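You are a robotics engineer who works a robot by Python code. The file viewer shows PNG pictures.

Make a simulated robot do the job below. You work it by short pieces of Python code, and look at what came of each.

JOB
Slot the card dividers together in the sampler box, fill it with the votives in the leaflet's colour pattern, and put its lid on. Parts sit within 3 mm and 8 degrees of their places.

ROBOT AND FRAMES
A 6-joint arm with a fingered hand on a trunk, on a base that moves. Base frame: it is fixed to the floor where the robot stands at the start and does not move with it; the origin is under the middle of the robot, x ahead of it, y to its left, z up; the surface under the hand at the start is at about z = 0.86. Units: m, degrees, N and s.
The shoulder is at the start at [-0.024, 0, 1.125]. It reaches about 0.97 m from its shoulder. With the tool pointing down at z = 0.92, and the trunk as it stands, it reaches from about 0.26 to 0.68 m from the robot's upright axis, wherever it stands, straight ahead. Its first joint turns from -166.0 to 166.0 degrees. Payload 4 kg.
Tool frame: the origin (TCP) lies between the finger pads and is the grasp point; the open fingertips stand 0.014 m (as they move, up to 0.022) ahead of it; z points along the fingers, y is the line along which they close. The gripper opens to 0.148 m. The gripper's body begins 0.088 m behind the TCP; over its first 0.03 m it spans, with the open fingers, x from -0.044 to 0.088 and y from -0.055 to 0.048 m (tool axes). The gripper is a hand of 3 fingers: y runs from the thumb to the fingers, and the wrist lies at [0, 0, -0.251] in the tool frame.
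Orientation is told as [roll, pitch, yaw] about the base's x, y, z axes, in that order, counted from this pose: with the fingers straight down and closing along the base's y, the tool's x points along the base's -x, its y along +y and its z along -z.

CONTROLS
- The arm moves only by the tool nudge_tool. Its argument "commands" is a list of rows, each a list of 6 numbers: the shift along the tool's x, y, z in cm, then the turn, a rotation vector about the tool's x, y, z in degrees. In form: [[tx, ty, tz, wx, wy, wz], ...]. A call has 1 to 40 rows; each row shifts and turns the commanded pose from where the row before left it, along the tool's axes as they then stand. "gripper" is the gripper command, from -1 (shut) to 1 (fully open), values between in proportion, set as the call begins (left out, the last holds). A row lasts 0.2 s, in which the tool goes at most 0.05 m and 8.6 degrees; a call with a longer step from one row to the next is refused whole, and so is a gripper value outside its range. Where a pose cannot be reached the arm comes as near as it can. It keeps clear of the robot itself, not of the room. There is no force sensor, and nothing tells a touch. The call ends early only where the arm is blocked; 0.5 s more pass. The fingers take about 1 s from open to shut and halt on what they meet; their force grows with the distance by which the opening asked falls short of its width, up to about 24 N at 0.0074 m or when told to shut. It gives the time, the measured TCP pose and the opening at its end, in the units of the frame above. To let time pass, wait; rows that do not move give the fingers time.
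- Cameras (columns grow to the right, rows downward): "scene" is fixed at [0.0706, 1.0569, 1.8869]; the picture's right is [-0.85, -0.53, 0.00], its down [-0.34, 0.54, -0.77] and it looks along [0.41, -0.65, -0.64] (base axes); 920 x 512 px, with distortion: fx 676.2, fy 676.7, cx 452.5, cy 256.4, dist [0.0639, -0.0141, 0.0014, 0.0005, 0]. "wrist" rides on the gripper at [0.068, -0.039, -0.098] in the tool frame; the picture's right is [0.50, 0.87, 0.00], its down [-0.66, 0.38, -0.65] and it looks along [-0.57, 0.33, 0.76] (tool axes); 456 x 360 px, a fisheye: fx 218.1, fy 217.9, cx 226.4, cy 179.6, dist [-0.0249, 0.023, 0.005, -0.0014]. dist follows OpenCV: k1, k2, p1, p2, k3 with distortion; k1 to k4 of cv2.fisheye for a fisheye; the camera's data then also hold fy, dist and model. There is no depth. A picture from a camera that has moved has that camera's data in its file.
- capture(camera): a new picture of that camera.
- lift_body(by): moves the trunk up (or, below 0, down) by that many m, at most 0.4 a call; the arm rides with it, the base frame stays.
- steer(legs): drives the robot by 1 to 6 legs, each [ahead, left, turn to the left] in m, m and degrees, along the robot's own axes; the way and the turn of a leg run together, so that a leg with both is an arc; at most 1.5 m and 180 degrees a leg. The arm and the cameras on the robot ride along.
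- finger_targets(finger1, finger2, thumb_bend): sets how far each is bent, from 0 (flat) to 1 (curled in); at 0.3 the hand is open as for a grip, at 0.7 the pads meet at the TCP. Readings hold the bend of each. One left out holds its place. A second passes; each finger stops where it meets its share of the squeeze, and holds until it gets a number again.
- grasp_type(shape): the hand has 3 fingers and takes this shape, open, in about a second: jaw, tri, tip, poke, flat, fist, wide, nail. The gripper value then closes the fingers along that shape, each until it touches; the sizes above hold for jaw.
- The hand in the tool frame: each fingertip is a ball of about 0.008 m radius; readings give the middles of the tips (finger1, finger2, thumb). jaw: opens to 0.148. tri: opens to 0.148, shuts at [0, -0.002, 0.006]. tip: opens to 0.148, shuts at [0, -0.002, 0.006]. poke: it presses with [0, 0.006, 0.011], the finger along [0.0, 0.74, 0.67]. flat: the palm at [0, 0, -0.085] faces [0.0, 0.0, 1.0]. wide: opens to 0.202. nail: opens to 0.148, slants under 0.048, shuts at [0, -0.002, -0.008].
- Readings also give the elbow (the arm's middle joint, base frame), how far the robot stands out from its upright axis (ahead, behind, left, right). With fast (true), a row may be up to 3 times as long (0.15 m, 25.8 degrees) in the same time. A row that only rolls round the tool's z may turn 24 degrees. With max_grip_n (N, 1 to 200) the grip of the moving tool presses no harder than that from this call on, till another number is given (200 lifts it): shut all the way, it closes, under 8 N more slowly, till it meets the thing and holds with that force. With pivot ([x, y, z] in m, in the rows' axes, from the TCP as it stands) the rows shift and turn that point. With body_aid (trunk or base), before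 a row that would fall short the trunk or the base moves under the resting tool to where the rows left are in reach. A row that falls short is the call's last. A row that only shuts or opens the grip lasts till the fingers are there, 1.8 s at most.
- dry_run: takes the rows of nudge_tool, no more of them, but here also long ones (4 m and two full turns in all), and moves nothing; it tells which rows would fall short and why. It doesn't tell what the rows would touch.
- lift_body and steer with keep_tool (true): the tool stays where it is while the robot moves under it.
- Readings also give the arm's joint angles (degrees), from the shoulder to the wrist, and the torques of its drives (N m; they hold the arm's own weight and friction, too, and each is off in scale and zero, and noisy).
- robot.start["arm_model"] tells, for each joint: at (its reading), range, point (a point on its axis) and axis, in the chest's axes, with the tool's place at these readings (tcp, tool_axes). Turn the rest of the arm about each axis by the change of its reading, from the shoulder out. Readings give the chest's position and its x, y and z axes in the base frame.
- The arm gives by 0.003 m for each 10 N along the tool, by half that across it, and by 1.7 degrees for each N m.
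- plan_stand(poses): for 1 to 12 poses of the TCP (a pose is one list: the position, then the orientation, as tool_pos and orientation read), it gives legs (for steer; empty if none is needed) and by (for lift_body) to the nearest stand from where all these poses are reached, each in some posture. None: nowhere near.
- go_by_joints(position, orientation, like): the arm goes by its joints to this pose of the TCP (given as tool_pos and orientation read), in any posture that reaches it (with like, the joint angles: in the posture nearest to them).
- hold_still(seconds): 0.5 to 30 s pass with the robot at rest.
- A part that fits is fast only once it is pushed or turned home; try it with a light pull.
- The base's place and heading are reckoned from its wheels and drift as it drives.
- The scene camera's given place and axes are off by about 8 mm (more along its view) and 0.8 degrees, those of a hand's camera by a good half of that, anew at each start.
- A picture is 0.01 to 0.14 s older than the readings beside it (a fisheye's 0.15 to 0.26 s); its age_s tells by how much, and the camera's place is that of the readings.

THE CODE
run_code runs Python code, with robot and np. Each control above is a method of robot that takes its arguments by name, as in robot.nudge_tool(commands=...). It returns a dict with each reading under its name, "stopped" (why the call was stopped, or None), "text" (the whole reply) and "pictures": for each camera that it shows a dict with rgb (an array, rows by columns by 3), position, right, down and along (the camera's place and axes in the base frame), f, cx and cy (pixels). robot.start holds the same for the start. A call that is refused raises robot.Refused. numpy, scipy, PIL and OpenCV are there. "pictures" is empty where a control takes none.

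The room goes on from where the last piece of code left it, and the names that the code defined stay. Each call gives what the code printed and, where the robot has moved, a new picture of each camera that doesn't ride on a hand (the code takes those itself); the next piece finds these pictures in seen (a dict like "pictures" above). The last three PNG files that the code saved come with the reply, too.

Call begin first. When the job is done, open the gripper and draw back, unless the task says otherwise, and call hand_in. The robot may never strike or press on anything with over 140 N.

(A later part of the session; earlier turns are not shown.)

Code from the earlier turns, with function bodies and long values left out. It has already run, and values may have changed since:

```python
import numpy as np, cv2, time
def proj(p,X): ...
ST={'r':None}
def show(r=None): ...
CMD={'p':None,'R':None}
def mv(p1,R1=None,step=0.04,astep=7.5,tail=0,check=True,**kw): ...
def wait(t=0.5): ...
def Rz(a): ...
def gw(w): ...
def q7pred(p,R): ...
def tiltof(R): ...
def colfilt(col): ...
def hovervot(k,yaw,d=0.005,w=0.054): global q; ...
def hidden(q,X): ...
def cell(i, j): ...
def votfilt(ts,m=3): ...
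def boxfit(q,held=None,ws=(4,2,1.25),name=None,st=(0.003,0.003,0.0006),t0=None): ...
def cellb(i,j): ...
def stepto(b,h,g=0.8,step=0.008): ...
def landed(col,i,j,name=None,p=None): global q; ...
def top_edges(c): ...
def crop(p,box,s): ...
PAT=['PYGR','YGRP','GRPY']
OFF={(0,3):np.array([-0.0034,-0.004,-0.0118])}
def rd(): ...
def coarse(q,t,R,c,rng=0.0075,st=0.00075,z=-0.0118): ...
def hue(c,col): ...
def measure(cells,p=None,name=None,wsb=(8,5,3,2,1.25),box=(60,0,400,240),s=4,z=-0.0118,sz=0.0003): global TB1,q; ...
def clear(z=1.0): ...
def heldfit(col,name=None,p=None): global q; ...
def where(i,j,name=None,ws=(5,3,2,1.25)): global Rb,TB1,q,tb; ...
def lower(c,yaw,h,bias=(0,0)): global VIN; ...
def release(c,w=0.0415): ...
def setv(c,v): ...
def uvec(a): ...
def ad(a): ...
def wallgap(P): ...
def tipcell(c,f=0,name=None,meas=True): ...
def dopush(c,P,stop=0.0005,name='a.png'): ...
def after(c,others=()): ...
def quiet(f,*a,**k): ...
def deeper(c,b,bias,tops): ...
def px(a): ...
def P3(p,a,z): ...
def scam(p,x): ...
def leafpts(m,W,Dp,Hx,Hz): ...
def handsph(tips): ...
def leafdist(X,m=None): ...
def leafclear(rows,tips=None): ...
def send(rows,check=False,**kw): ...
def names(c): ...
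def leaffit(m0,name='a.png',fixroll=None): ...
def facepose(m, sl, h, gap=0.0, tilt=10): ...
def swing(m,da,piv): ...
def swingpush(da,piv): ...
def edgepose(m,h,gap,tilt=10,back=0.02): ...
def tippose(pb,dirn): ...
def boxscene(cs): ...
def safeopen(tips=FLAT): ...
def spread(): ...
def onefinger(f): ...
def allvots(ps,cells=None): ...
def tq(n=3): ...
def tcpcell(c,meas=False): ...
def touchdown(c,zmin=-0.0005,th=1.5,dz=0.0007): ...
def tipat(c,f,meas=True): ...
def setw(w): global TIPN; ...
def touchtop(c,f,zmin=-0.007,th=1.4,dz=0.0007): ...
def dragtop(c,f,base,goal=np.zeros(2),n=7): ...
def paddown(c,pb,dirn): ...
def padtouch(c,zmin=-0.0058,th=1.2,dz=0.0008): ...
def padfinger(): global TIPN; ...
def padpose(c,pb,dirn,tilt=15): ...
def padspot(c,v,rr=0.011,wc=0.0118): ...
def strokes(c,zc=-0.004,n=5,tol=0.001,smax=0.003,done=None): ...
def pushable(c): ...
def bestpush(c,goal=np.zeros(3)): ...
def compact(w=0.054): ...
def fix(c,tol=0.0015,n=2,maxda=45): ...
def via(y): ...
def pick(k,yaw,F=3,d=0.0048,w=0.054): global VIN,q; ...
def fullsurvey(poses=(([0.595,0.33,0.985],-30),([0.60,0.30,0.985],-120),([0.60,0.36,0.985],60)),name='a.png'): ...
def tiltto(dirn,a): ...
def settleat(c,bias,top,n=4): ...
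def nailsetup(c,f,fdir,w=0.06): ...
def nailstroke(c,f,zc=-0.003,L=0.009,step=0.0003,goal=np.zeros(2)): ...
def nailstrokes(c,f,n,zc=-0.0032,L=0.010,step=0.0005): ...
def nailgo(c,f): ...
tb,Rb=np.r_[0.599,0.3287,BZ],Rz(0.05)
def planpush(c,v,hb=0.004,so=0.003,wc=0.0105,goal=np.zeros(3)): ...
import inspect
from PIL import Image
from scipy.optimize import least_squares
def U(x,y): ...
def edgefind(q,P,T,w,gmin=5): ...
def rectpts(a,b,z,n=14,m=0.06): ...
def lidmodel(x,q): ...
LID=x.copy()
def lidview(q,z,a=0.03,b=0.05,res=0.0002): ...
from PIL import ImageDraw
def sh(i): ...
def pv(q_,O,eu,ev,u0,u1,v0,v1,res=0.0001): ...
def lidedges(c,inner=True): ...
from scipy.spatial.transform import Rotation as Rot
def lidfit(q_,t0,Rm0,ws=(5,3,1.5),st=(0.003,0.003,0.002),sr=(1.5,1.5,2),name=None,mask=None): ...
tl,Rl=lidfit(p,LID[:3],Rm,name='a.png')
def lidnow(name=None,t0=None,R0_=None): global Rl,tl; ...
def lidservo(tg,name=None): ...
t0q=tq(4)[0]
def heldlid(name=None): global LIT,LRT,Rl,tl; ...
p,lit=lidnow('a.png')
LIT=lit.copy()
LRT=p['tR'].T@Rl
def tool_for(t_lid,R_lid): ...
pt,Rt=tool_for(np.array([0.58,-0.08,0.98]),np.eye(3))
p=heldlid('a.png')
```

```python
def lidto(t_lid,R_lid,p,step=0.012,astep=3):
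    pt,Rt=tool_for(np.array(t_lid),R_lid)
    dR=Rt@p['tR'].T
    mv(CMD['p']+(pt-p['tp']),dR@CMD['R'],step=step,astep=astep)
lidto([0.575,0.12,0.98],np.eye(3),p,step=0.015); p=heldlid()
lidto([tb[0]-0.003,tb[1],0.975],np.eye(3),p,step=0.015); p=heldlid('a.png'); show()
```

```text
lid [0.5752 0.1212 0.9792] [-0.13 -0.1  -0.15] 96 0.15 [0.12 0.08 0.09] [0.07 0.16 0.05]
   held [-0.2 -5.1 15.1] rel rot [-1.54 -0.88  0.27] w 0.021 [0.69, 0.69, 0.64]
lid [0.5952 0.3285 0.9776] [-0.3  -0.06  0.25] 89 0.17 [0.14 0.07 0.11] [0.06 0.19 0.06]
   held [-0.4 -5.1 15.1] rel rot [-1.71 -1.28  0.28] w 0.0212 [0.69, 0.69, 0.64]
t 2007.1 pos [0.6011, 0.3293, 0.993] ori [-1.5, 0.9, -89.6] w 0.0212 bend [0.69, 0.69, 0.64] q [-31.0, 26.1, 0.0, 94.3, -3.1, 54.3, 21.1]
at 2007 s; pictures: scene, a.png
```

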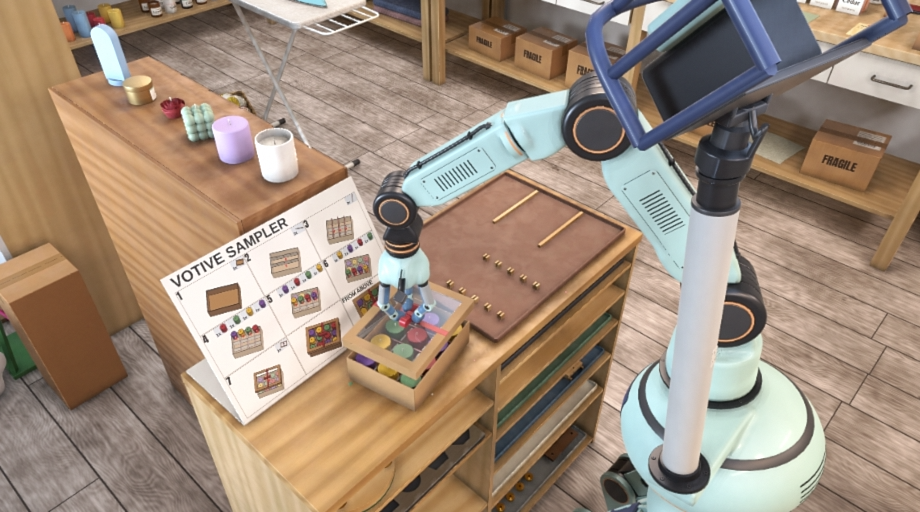

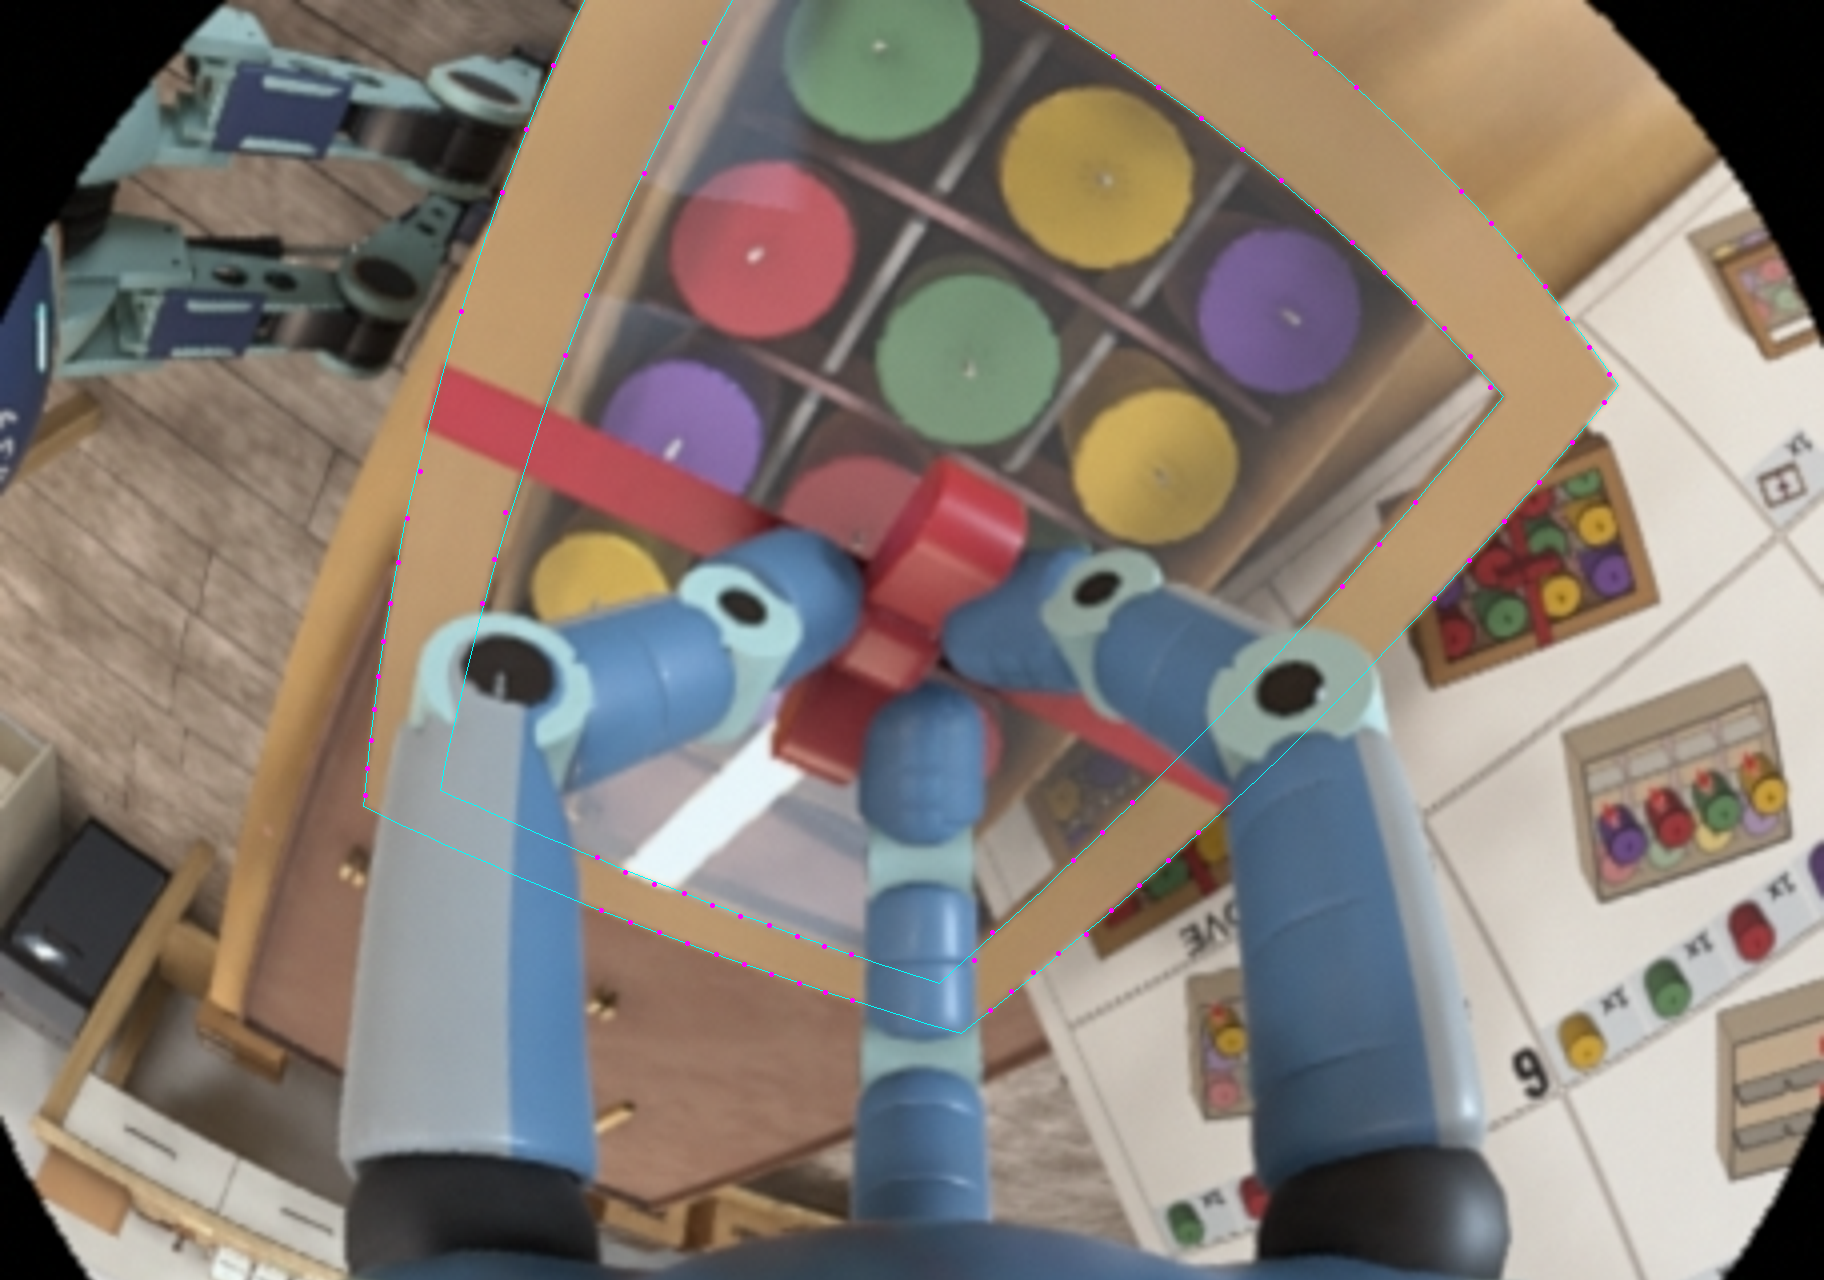

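```python
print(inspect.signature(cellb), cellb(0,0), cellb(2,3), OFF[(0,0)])
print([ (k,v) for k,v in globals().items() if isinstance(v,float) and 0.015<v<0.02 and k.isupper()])
OFF0={k:np.array(v).copy() for k,v in OFF.items()}
def iscol(c,k):
    r,g,b=c
    if k=='R': return r>g*1.35 and r>b*1.25
    if k=='G': return g>r*1.1 and g>b*1.05
    if k=='Y': return r>b*1.4 and g>b*1.25 and r>100
    if k=='P': return b>g*1.2 and r>g*1.05
def inwindow(q_,P,t,R_,m=0.003):
    c=R_.T@(q_['position']-t); L=(P-t)@R_; s=c[2]/(c[2]-L[:,2]); X=c+(L-c)*s[:,None]
    return (np.abs(X[:,0])<LID[4]-LID[6]-m)&(np.abs(X[:,1])<LID[5]-LID[7]-m)&(np.abs(X[:,1])>0.009)
def boxvia(q_,t0,yaw0,tl,Rl,ws=(6,3,1.5),name=None,rad=None,free=False):
    an=np.radians(np.arange(0,360,8.)); C=np.c_[np.cos(an),np.sin(an),0*an]; Tn=np.c_[-np.sin(an),np.cos(an),0*an]
    keys=sorted(OFF0); cen=np.repeat(np.array([np.r_[np.array(cellb(*k))[:2]+OFF0[k][:2],-0.0122] for k in keys]),len(an),0)
    CC=np.tile(C,(12,1)); TT=np.tile(Tn,(12,1)); col=np.repeat([PAT[k[0]][k[1]] for k in keys],len(an)); idx=np.repeat(np.arange(12),len(an))
    v=np.zeros(7); sg=np.r_[0.003,0.003,0.001,np.radians([0.25,0.25,1]),0.0003]; r0=rad or VRAD
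    def pose(v): return t0+v[:3], Rot.from_rotvec(v[3:6]).as_matrix()@Rz(yaw0)
    def pts(v):
        t,R_=pose(v); return (cen+CC*(r0+v[6]))@R_.T+t
    for w in ws:
        t,R_=pose(v); P=pts(v); K=inwindow(q_,P,tl,Rl); e=np.full((len(P),2),np.nan); n=np.zeros((len(P),2))
        e[K],n[K]=edgefind(q_,P[K],TT[K]@R_.T,w,gmin=6); K&=np.isfinite(e[:,0])
        uc=proj(q_,cen@R_.T+t)
        for i in np.where(K)[0]:
            s=np.sign((e[i]-uc[i])@n[i]); ci,co=[q_['_g'][int(round(np.clip(e[i,1]+a*s*n[i,1],0,359))),int(round(np.clip(e[i,0]+a*s*n[i,0],0,455)))] for a in (-2.5,2.5)]
            if not iscol(ci,col[i]) or co[2]>co[0]*1.15 or co.sum()>ci.sum()*0.85: K[i]=False
        def res(v): return np.r_[((proj(q_,pts(v)[K])-e[K])*n[K]).sum(1)/0.3, v/sg]
        so=least_squares(res,v,loss='cauchy',x_scale=sg); v=so.x
    t,R_=pose(v); sd=np.sqrt(np.diag(np.linalg.inv(so.jac.T@so.jac)))
    print('box',t.round(4),Rot.from_matrix(R_).as_euler('xyz',degrees=True).round(2),'r',round((r0+v[6])*1000,2),K.sum(),np.median(np.abs(so.fun[:-7])*0.3).round(2),(sd[:3]*1000).round(2),np.degrees(sd[3:6]).round(2))
    if name:
        S=4; I=Image.fromarray(q_['rgb']).resize((456*S,360*S),Image.BICUBIC); d=ImageDraw.Draw(I)
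        for (aa,bb,zz,tt,RR,cl) in ((0.0763,0.1013,0,t,R_,(0,255,0)),(LID[4]-0.0027,LID[5]-0.0027,-0.02,tl,Rl,(0,255,255))):
            Pp,_,Ss=rectpts(aa,bb,zz,n=30,m=0); uv=(proj(q_,Pp@RR.T+tt)+0.5)*S
            for k in range(4): d.line([tuple(z) for z in uv[Ss==k]],fill=cl)
        for z in (e[K]+0.5)*S: d.ellipse([z[0]-2,z[1]-2,z[0]+2,z[1]+2],fill=(255,0,255))
        I.crop((280,0,1700,1100)).save(name)
    return t,R_
VRAD=0.0175
for rad in (0.0175,0.018): t_,R_=boxvia(p,tb,0,tl,Rl,name='a.png',rad=rad)
```

```text
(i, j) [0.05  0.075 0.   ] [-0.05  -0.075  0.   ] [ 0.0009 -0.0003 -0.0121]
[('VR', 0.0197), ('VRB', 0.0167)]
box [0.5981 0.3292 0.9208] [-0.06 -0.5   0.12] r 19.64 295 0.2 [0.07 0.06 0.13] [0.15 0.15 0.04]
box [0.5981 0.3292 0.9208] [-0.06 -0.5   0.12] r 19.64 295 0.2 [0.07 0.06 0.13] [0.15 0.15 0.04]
at 2007 s; pictures: a.png
```

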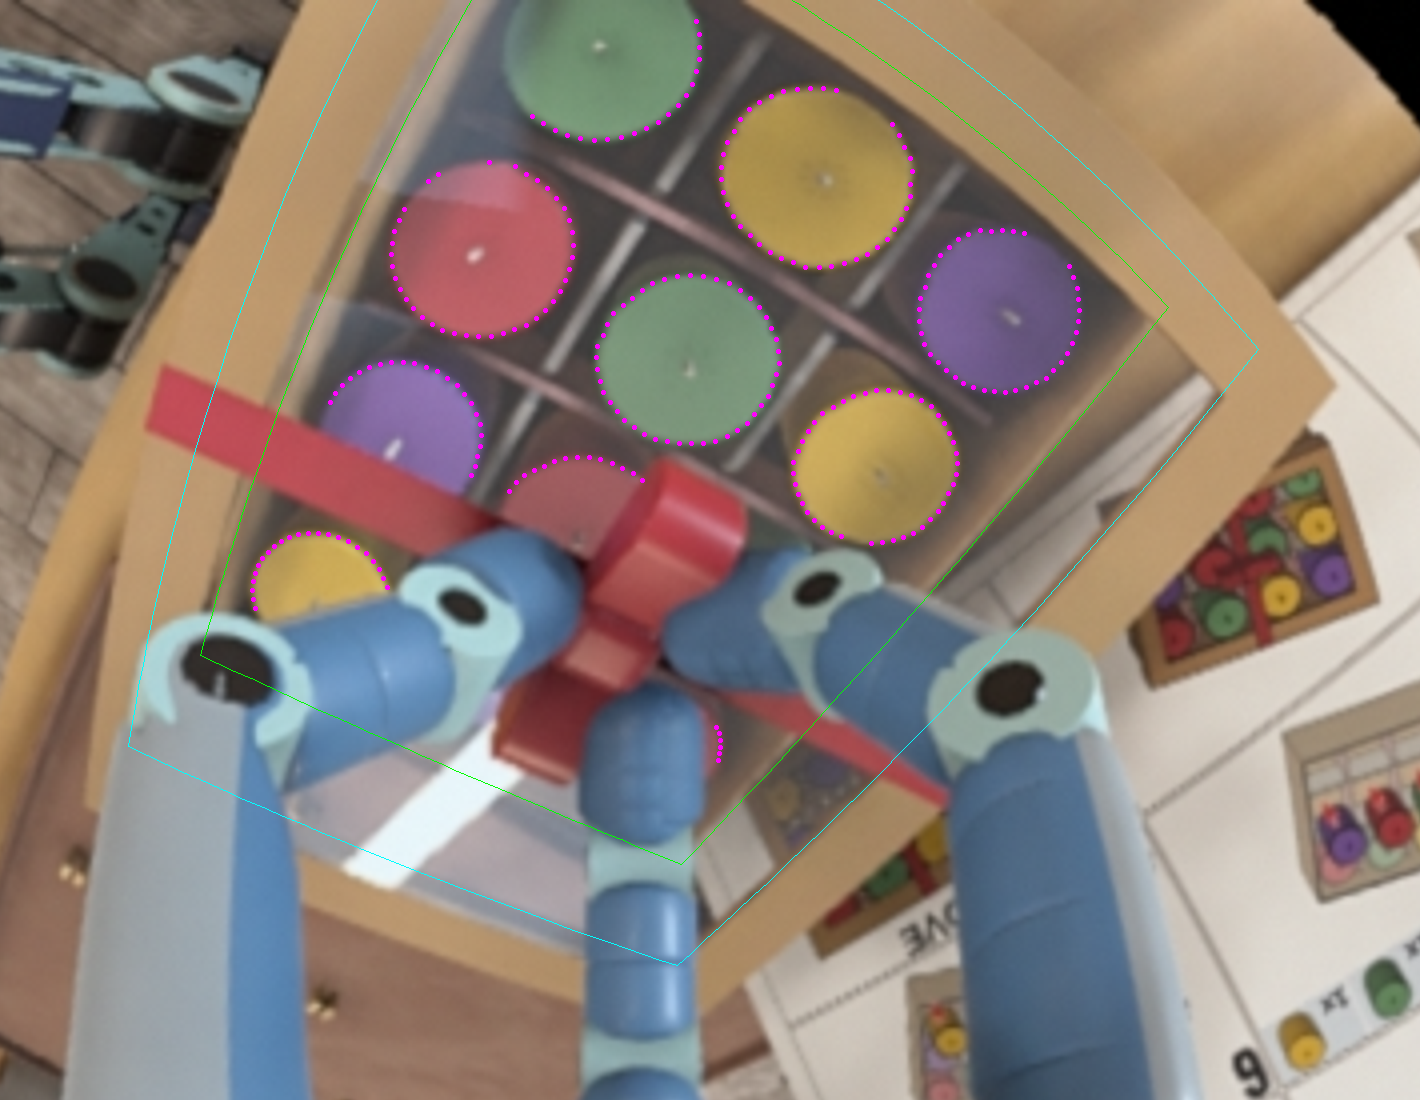

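```python
VRAD=0.01965
import re,types
def rel_lid(name=None):
    global tbx,Rbx
    p=heldlid(); tbx,Rbx=boxvia(p,tbx,np.degrees(np.arctan2(Rbx[1,0],Rbx[0,0])),tl,Rl,name=name,ws=(4,2.5,1.5))
    Rb_=Rz(np.degrees(np.arctan2(Rbx[1,0],Rbx[0,0])))
    bot=tl+Rl@np.array([0,0,-0.02]); d=Rb_.T@(bot-tbx); e=Rot.from_matrix(Rb_.T@Rl).as_euler('xyz',degrees=True)
    print('   >> skirt bottom vs rim',(d*1000).round(1),'rot',e.round(2))
    return p,d,e,Rb_
tbx,Rbx=t_.copy(),R_.copy()
p,d,e,Rb_=rel_lid()
for h in (0.014,0.006,0.0035):
    lidto(tbx+[0,0,0.02+h],Rb_,p,step=0.006); p,d,e,Rb_=rel_lid('a.png')
t0q=tq(4)[0]; print(t0q)
```

```text
lid [0.5952 0.3285 0.9776] [-0.29 -0.04  0.24] 89 0.18 [0.14 0.06 0.11] [0.06 0.19 0.06]
   held [-0.4 -5.1 15. ] rel rot [-1.69 -1.27  0.29] w 0.0212 [0.69, 0.69, 0.64]
box [0.5981 0.3293 0.9207] [-0.03 -0.54  0.12] r 19.64 296 0.2 [0.07 0.06 0.13] [0.14 0.15 0.04]
   >> skirt bottom vs rim [-2.9 -0.9 36.9] rot [-0.29 -0.04  0.12]
lid [0.5997 0.3291 0.9551] [-0.22  0.11  0.31] 89 0.17 [0.12 0.08 0.13] [0.08 0.19 0.06]
   held [-0.4 -5.1 14.9] rel rot [-1.58 -1.21  0.25] w 0.0212 [0.69, 0.69, 0.64]
box [0.5989 0.3291 0.9209] [-0.3   0.06  0.06] r 19.65 228 0.21 [0.07 0.06 0.13] [0.16 0.13 0.05]
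   >> skirt bottom vs rim [ 0.8 -0.1 14.2] rot [-0.22  0.11  0.25]
lid [0.5992 0.3278 0.9462] [-0.07 -0.54 -0.27] 94 0.18 [0.11 0.08 0.1 ] [0.08 0.13 0.07]
   held [-0.4 -5.2 15.1] rel rot [-1.79 -1.31  0.31] w 0.0212 [0.69, 0.69, 0.64]
box [0.5986 0.329  0.9207] [-0.23  0.1   0.12] r 19.68 200 0.2 [0.07 0.06 0.12] [0.16 0.11 0.06]
   >> skirt bottom vs rim [ 0.7 -1.2  5.5] rot [-0.07 -0.54 -0.38]
lid [0.598  0.3298 0.9442] [ 0.15  0.   -0.19] 91 0.14 [0.12 0.09 0.14] [0.08 0.2  0.06]
   held [-0.4 -5.3 15.2] rel rot [-1.95 -1.27  0.24] w 0.0212 [0.69, 0.69, 0.64]
box [0.5988 0.3292 0.9209] [-0.12 -0.08  0.1 ] r 19.69 179 0.24 [0.08 0.07 0.13] [0.16 0.13 0.06]
   >> skirt bottom vs rim [-0.9  0.7  3.3] rot [ 0.15  0.   -0.29]
-28.707500000000003
at 2013 s; pictures: scene, a.png
```

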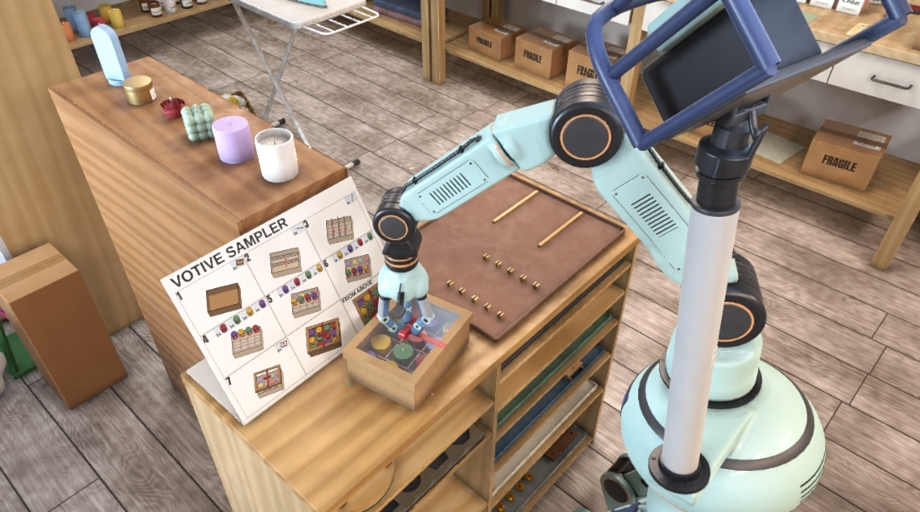

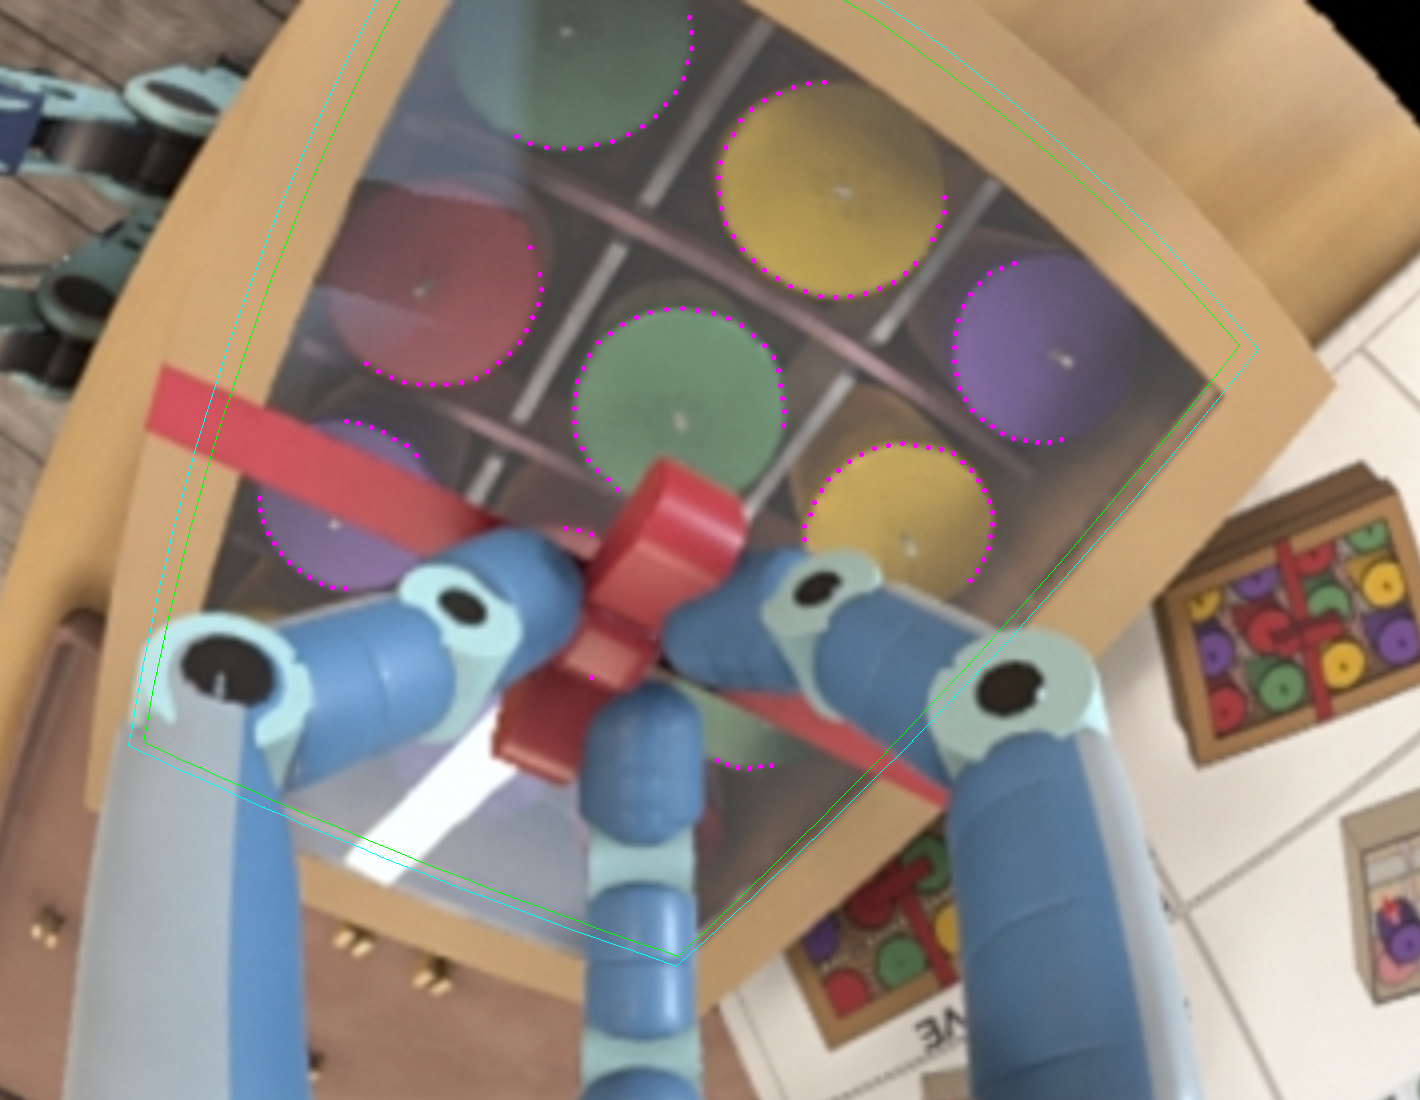

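```python
def lidstep(dz,g=0.5,name='a.png'):
    global p,d,e,Rb_
    dxy=-g*(Rb_@np.array([d[0],d[1],0]))
    rv=Rb_@np.radians(-g*np.array(e))
    dR=Rot.from_rotvec(rv).as_matrix()
    piv=tl+Rl@np.array([0,0,-0.02])-p['tp']
    mv(CMD['p']+dxy+[0,0,dz]+piv-dR@piv, dR@CMD['R'],step=0.002,astep=0.5)
    p,d,e,Rb_=quiet(rel_lid,name)
    f=tq(3)[0]-t0q; print('   tq',round(f,2)); return f
f=lidstep(-0.0015)
for k in range(4):
    if max(abs(d[0]),abs(d[1]))<0.0005 and abs(e[2])<0.25: break
    f=lidstep(0.0015-d[2])
```

```text
held [-0.3 -5.2 15.2] rel rot [-1.92 -1.36  0.3 ] w 0.0212 [0.69, 0.69, 0.64]
box [0.5984 0.3293 0.9216] [-0.05 -0.06  0.08] r 19.68 185 0.2 [0.08 0.06 0.13] [0.13 0.11 0.05]
   >> skirt bottom vs rim [0.7 0.4 2. ] rot [0.03 0.01 0.18]
   tq -0.39
   held [-0.3 -5.2 15.3] rel rot [-1.98 -1.37  0.31] w 0.0212 [0.69, 0.69, 0.64]
box [0.5991 0.3292 0.9212] [-0.02 -0.11  0.1 ] r 19.72 176 0.21 [0.09 0.06 0.14] [0.13 0.11 0.06]
   >> skirt bottom vs rim [0.8 0.3 0.8] rot [-0.03 -0.09  0.12]
   tq -0.04
   held [-0.3 -5.3 15.3] rel rot [-2.05 -1.38  0.31] w 0.0212 [0.69, 0.69, 0.64]
box [0.5987 0.3294 0.9209] [-0.01 -0.03  0.12] r 19.69 180 0.22 [0.07 0.06 0.12] [0.13 0.11 0.06]
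   >> skirt bottom vs rim [-0.1 -0.1  1.5] rot [ 0.01 -0.15  0.14]
   tq 0.41
at 2019 s; pictures: scene, a.png
```

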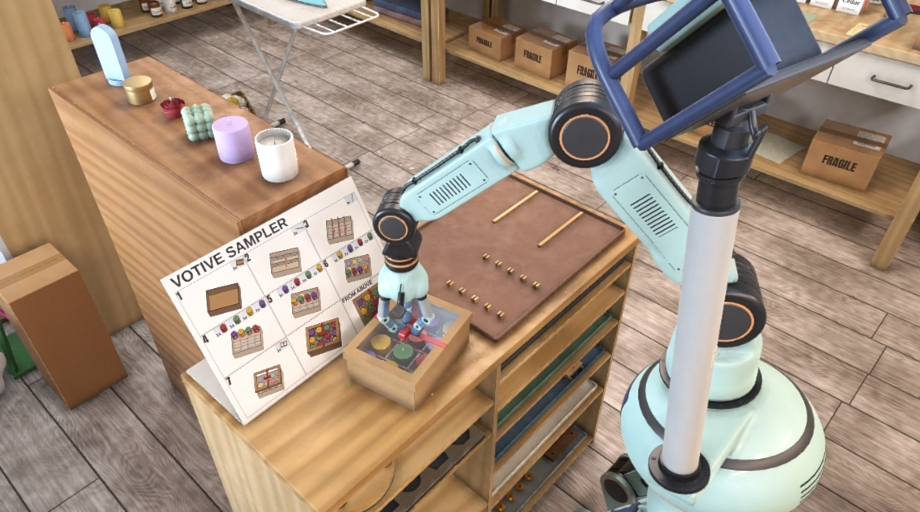

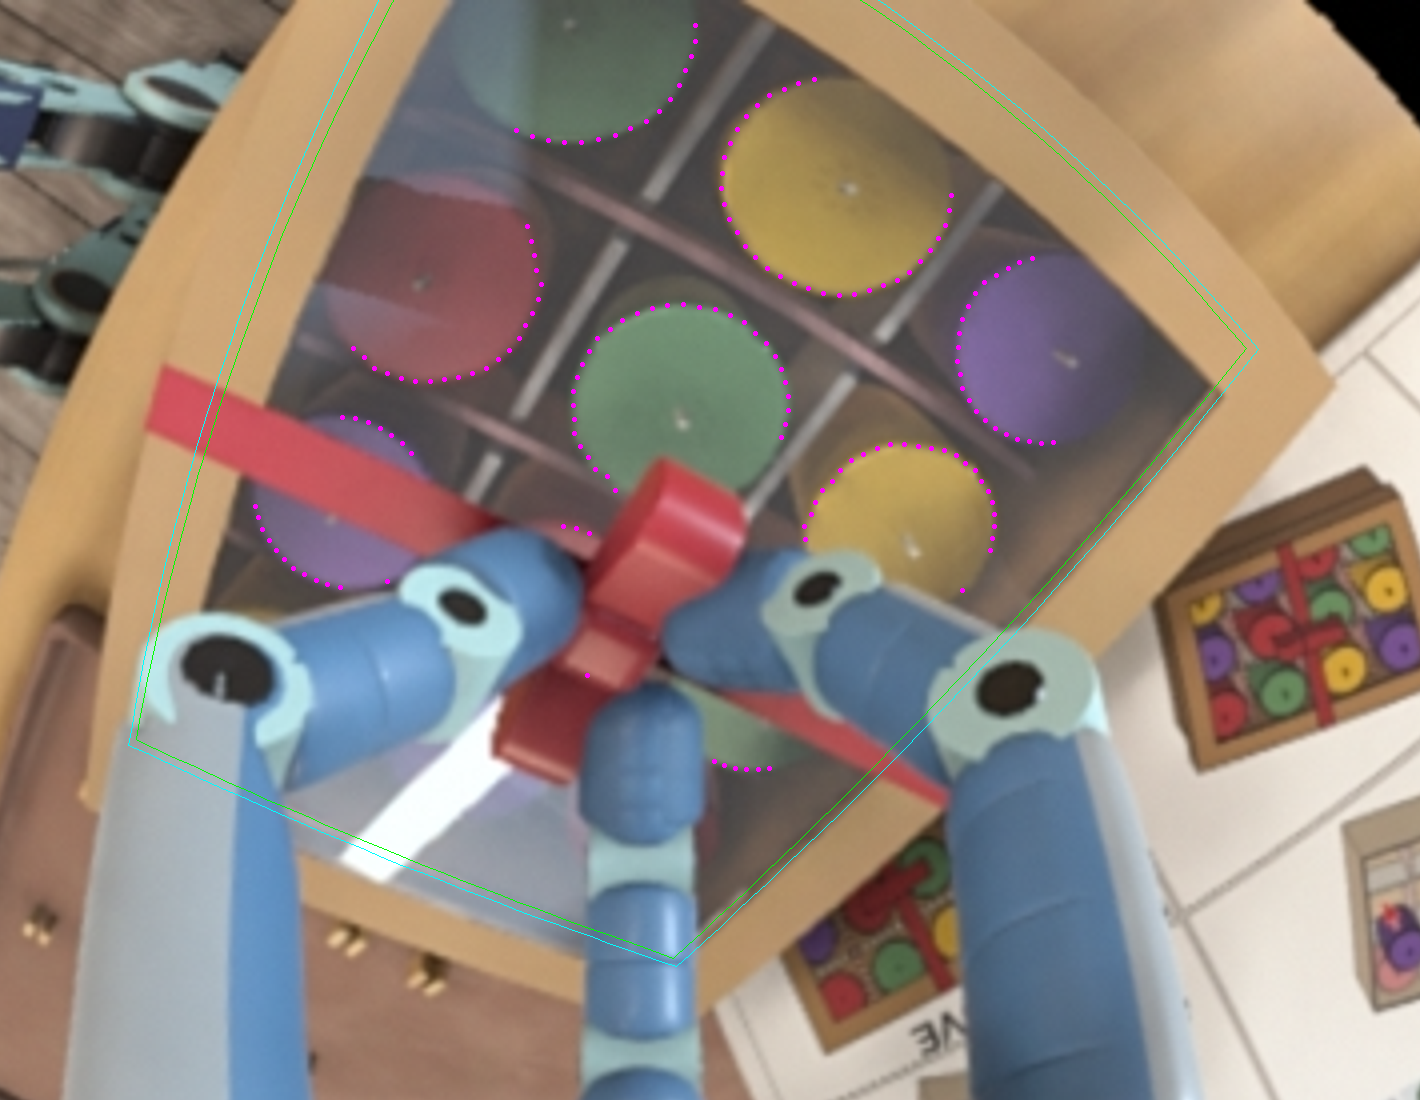

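```python
for k in range(9):
    f=lidstep(-0.0022,g=0.3)
    if f>1.5 or max(abs(e[0]),abs(e[1]))>0.9 or d[2]<-0.0150: break
```

```text
held [-0.4 -5.2 15.2] rel rot [-1.89 -1.34  0.28] w 0.0212 [0.69, 0.69, 0.64]
box [0.5987 0.3287 0.9201] [-0.15 -0.19  0.19] r 19.76 170 0.17 [0.07 0.06 0.12] [0.14 0.12 0.05]
   >> skirt bottom vs rim [-0.1 -0.2 -0. ] rot [0.05 0.04 0.08]
   tq 0.21
   held [-0.3 -5.1 15.2] rel rot [-1.83 -1.35  0.3 ] w 0.0212 [0.69, 0.69, 0.64]
box [0.5986 0.3295 0.9217] [-0.03 -0.08  0.15] r 19.73 165 0.17 [0.08 0.05 0.13] [0.13 0.12 0.05]
   >> skirt bottom vs rim [ 0.  -0.1 -2.4] rot [0.1  0.1  0.13]
   tq 0.36
   held [-0.4 -5.2 15.2] rel rot [-1.79 -1.34  0.31] w 0.0212 [0.69, 0.69, 0.64]
box [0.5984 0.3287 0.9206] [-0.06  0.    0.1 ] r 19.74 166 0.16 [0.07 0.05 0.12] [0.14 0.12 0.05]
   >> skirt bottom vs rim [-0.4  0.7 -4.8] rot [0.02 0.17 0.2 ]
   tq -0.19
   held [-0.4 -5.1 15.1] rel rot [-1.8  -1.34  0.27] w 0.0212 [0.69, 0.69, 0.64]
box [0.598  0.3287 0.9199] [-0.03 -0.15  0.13] r 19.69 160 0.23 [0.09 0.07 0.13] [0.14 0.13 0.06]
   >> skirt bottom vs rim [-0.5 -0.6 -7.3] rot [ 0.1  0.2 -0.3]
   tq 0.3
   held [-0.3 -5.1 15.2] rel rot [-1.81 -0.91  0.15] w 0.0208 [0.69, 0.68, 0.64]
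box [0.5981 0.3285 0.9208] [0.05 0.04 0.13] r 19.66 160 0.24 [0.09 0.06 0.12] [0.13 0.11 0.06]
   >> skirt bottom vs rim [-1.   1.  -9.1] rot [ 0.53  0.17 -0.16]
   tq 0.79
   held [-0.2 -5.1 15.2] rel rot [-1.48 -0.47  0.45] w 0.0208 [0.69, 0.68, 0.64]
box [0.5988 0.3296 0.9207] [-0.01 -0.06  0.2 ] r 19.66 167 0.28 [0.09 0.06 0.12] [0.13 0.11 0.05]
   >> skirt bottom vs rim [  0.3   0.9 -11.5] rot [ 0.92  0.46 -0.53]
   tq 0.38
at 2032 s; pictures: scene, a.png
```

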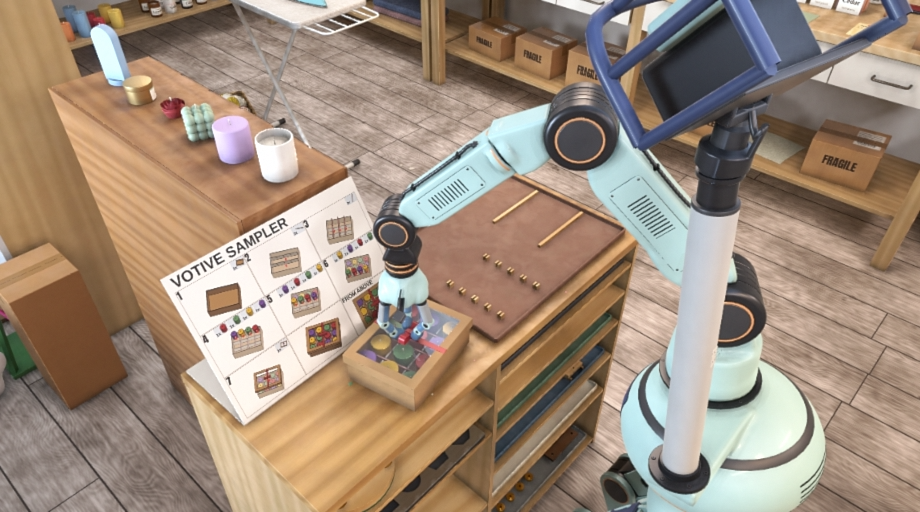

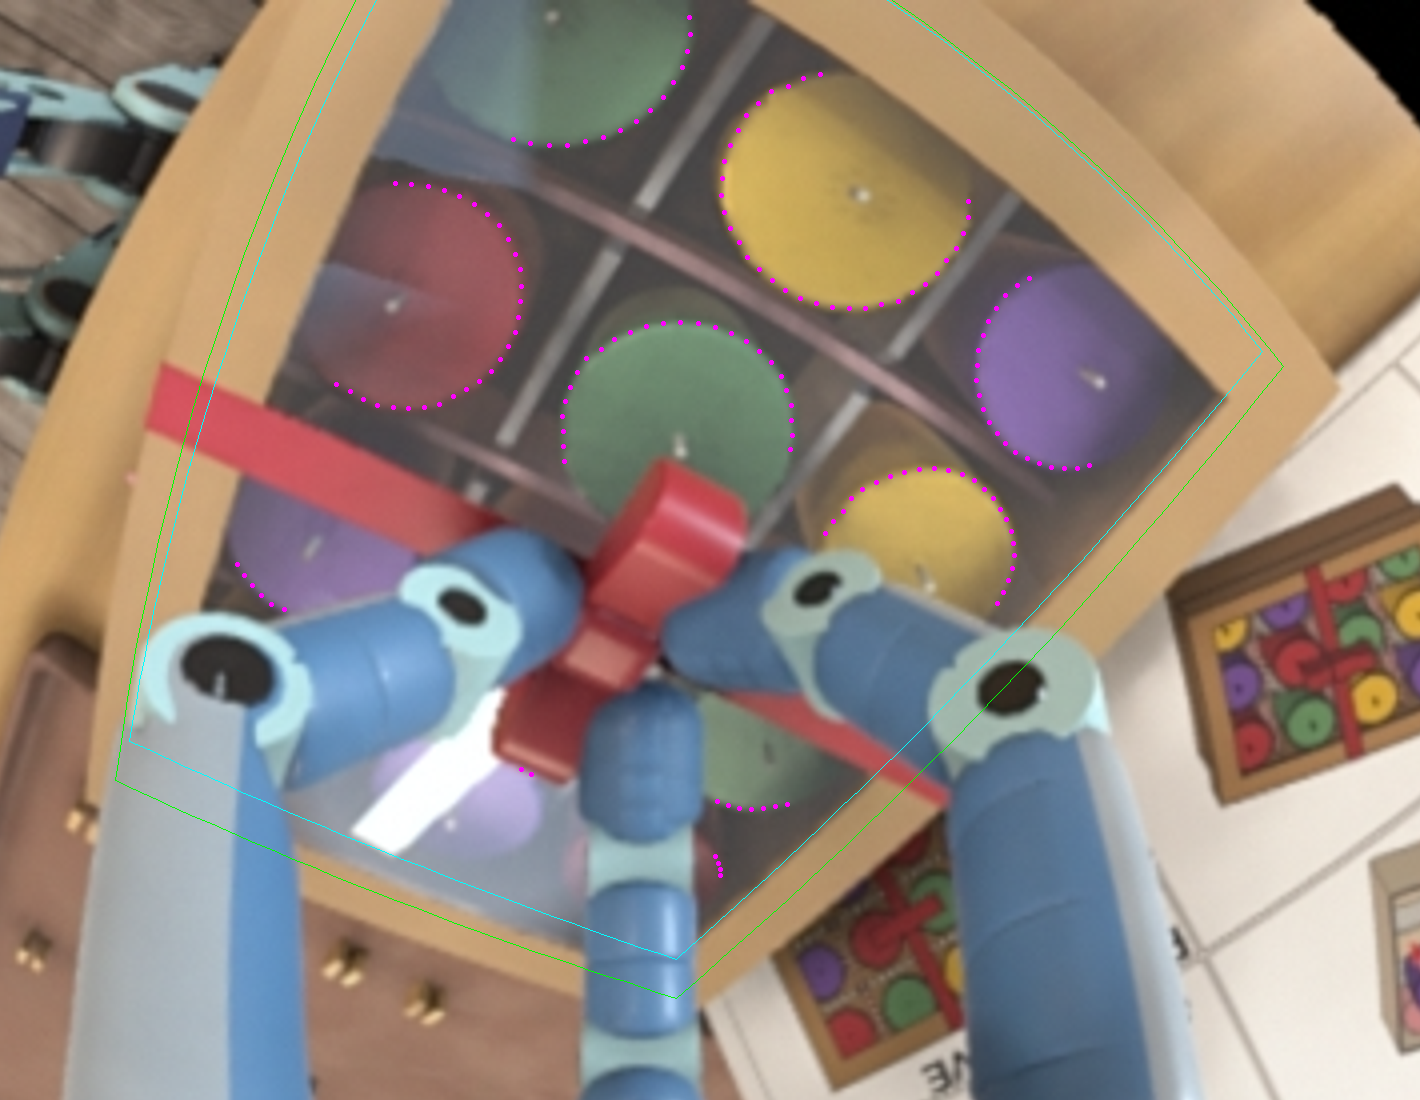

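```python
for k in range(8):
    f=lidstep(-0.0015,g=0.4)
    if f>2.0 or max(abs(e[0]),abs(e[1]))>1.5 or d[2]<-0.0185: break
```

```text
held [-0.2 -5.1 15.2] rel rot [-1.49 -0.46  0.49] w 0.0208 [0.69, 0.68, 0.64]
box [0.5984 0.3286 0.9217] [ 0.09 -0.07  0.05] r 19.64 163 0.25 [0.09 0.06 0.14] [0.12 0.12 0.06]
   >> skirt bottom vs rim [  0.8   0.4 -13. ] rot [0.48 0.18 0.06]
   tq 0.59
   held [-0.2 -5.1 15.2] rel rot [-1.52 -0.49  0.49] w 0.0208 [0.69, 0.68, 0.64]
box [0.5986 0.3286 0.9216] [ 0.19 -0.07  0.12] r 19.68 164 0.22 [0.09 0.06 0.13] [0.12 0.11 0.06]
   >> skirt bottom vs rim [ -0.1  -0.  -15.1] rot [0.48 0.14 0.  ]
   tq 0.36
   held [-0.2 -5.1 15.2] rel rot [-1.5  -0.51  0.5 ] w 0.0208 [0.69, 0.68, 0.64]
box [0.5989 0.3285 0.9221] [ 0.07 -0.06 -0.  ] r 19.66 161 0.23 [0.1  0.06 0.13] [0.11 0.12 0.07]
   >> skirt bottom vs rim [  0.2  -0.4 -16.3] rot [ 0.05 -0.05  0.06]
   tq 0.31
   held [-0.3 -5.1 15.1] rel rot [-1.37 -0.73  0.48] w 0.0211 [0.69, 0.68, 0.64]
box [0.599  0.3292 0.9201] [ 0.08  0.01 -0.07] r 19.67 157 0.2 [0.09 0.05 0.13] [0.11 0.11 0.06]
   >> skirt bottom vs rim [ -0.1  -0.2 -17. ] rot [-0.21  0.08  0.13]
   tq 3.11
at 2040 s; pictures: scene, a.png
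```

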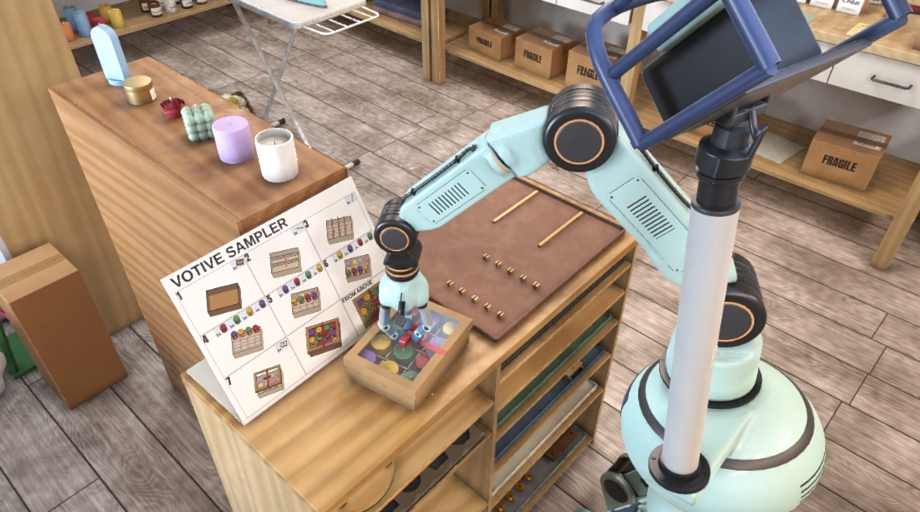

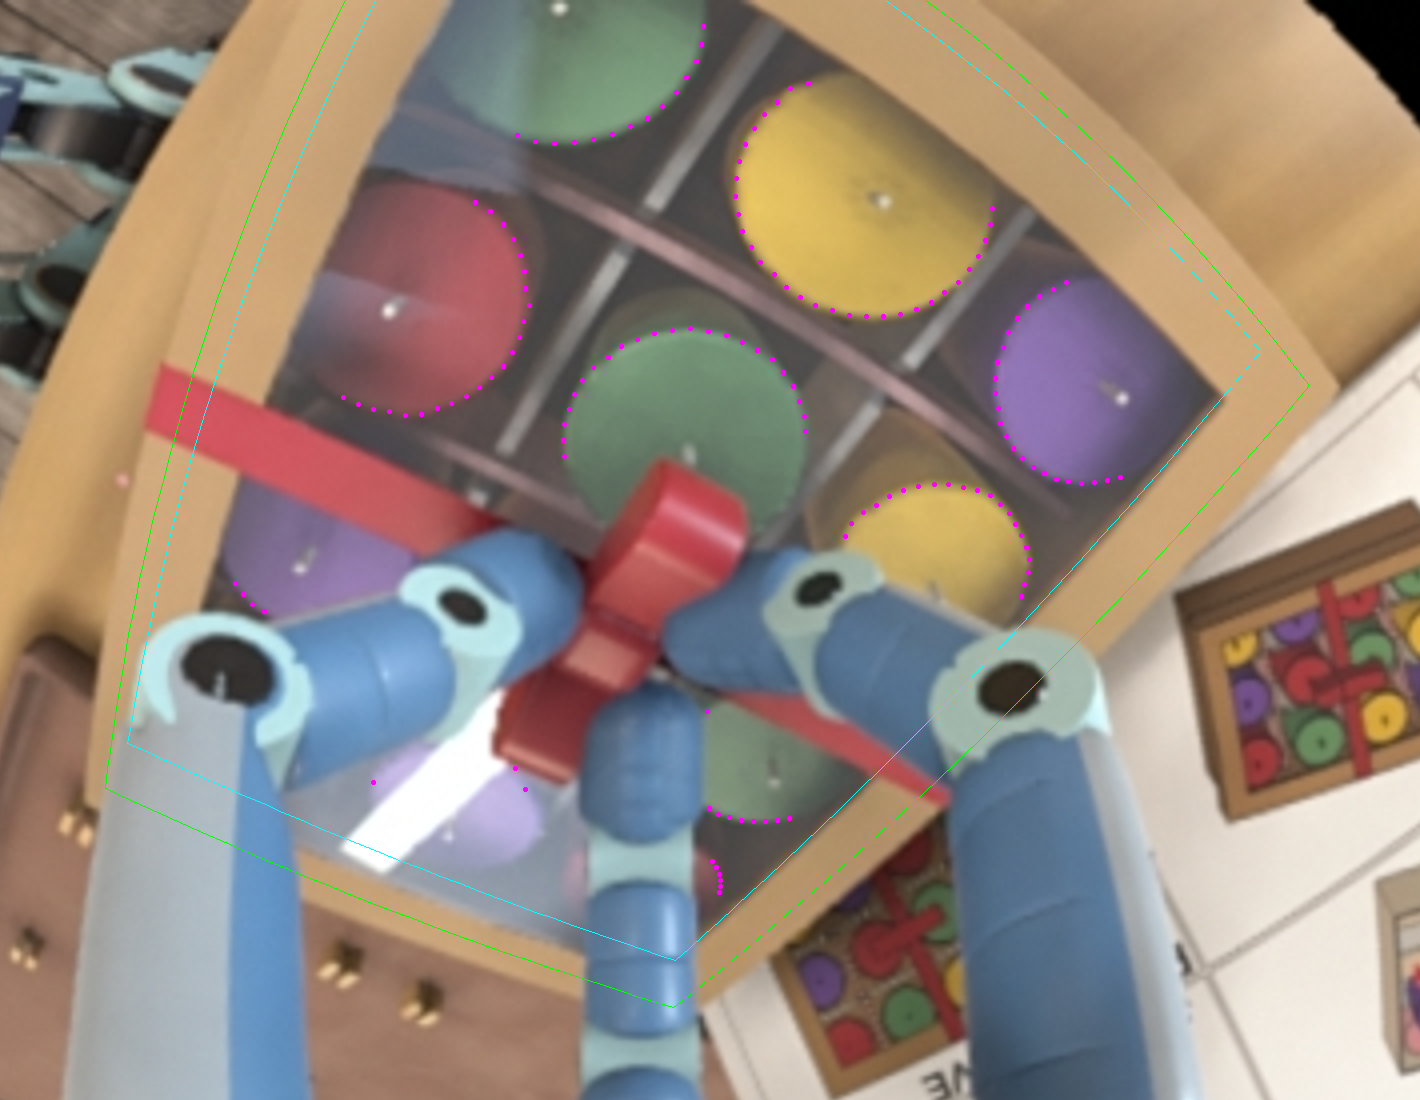

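```python
for k in range(3):
    f=lidstep(-0.0013,g=0.0)
    if f>12: break
show()
```

```text
held [-0.3 -5.1 15. ] rel rot [-1.34 -0.71  0.47] w 0.0211 [0.69, 0.68, 0.64]
box [0.599  0.3292 0.9202] [ 0.14  0.11 -0.07] r 19.68 157 0.2 [0.08 0.06 0.13] [0.11 0.12 0.06]
   >> skirt bottom vs rim [ -0.1  -0.2 -17. ] rot [-0.18  0.11  0.14]
   tq 4.17
   held [-0.2 -5.2 14.8] rel rot [-1.52 -0.82  0.48] w 0.0221 [0.69, 0.69, 0.64]
box [0.5994 0.3288 0.9202] [ 0.17  0.11 -0.07] r 19.66 156 0.25 [0.08 0.07 0.14] [0.12 0.13 0.06]
   >> skirt bottom vs rim [ -0.1  -0.2 -17.3] rot [-0.23 -0.08  0.17]
   tq 7.02
   held [-0.2 -5.1 14.2] rel rot [-1.32 -0.82  0.45] w 0.0223 [0.69, 0.69, 0.64]
box [0.5984 0.3285 0.9208] [ 0.11 -0.04 -0.06] r 19.67 157 0.23 [0.08 0.06 0.14] [0.11 0.12 0.05]
   >> skirt bottom vs rim [ -0.1  -0.1 -17.4] rot [-0.21  0.12  0.13]
   tq 8.01
t 2046.2 pos [0.6032, 0.3286, 0.9373] ori [-1.3, 0.5, -89.7] w 0.0223 bend [0.69, 0.69, 0.64] q [-30.8, 31.1, 0.0, 95.9, -4.0, 47.6, 21.8]
at 2046 s; pictures: scene, a.png
```

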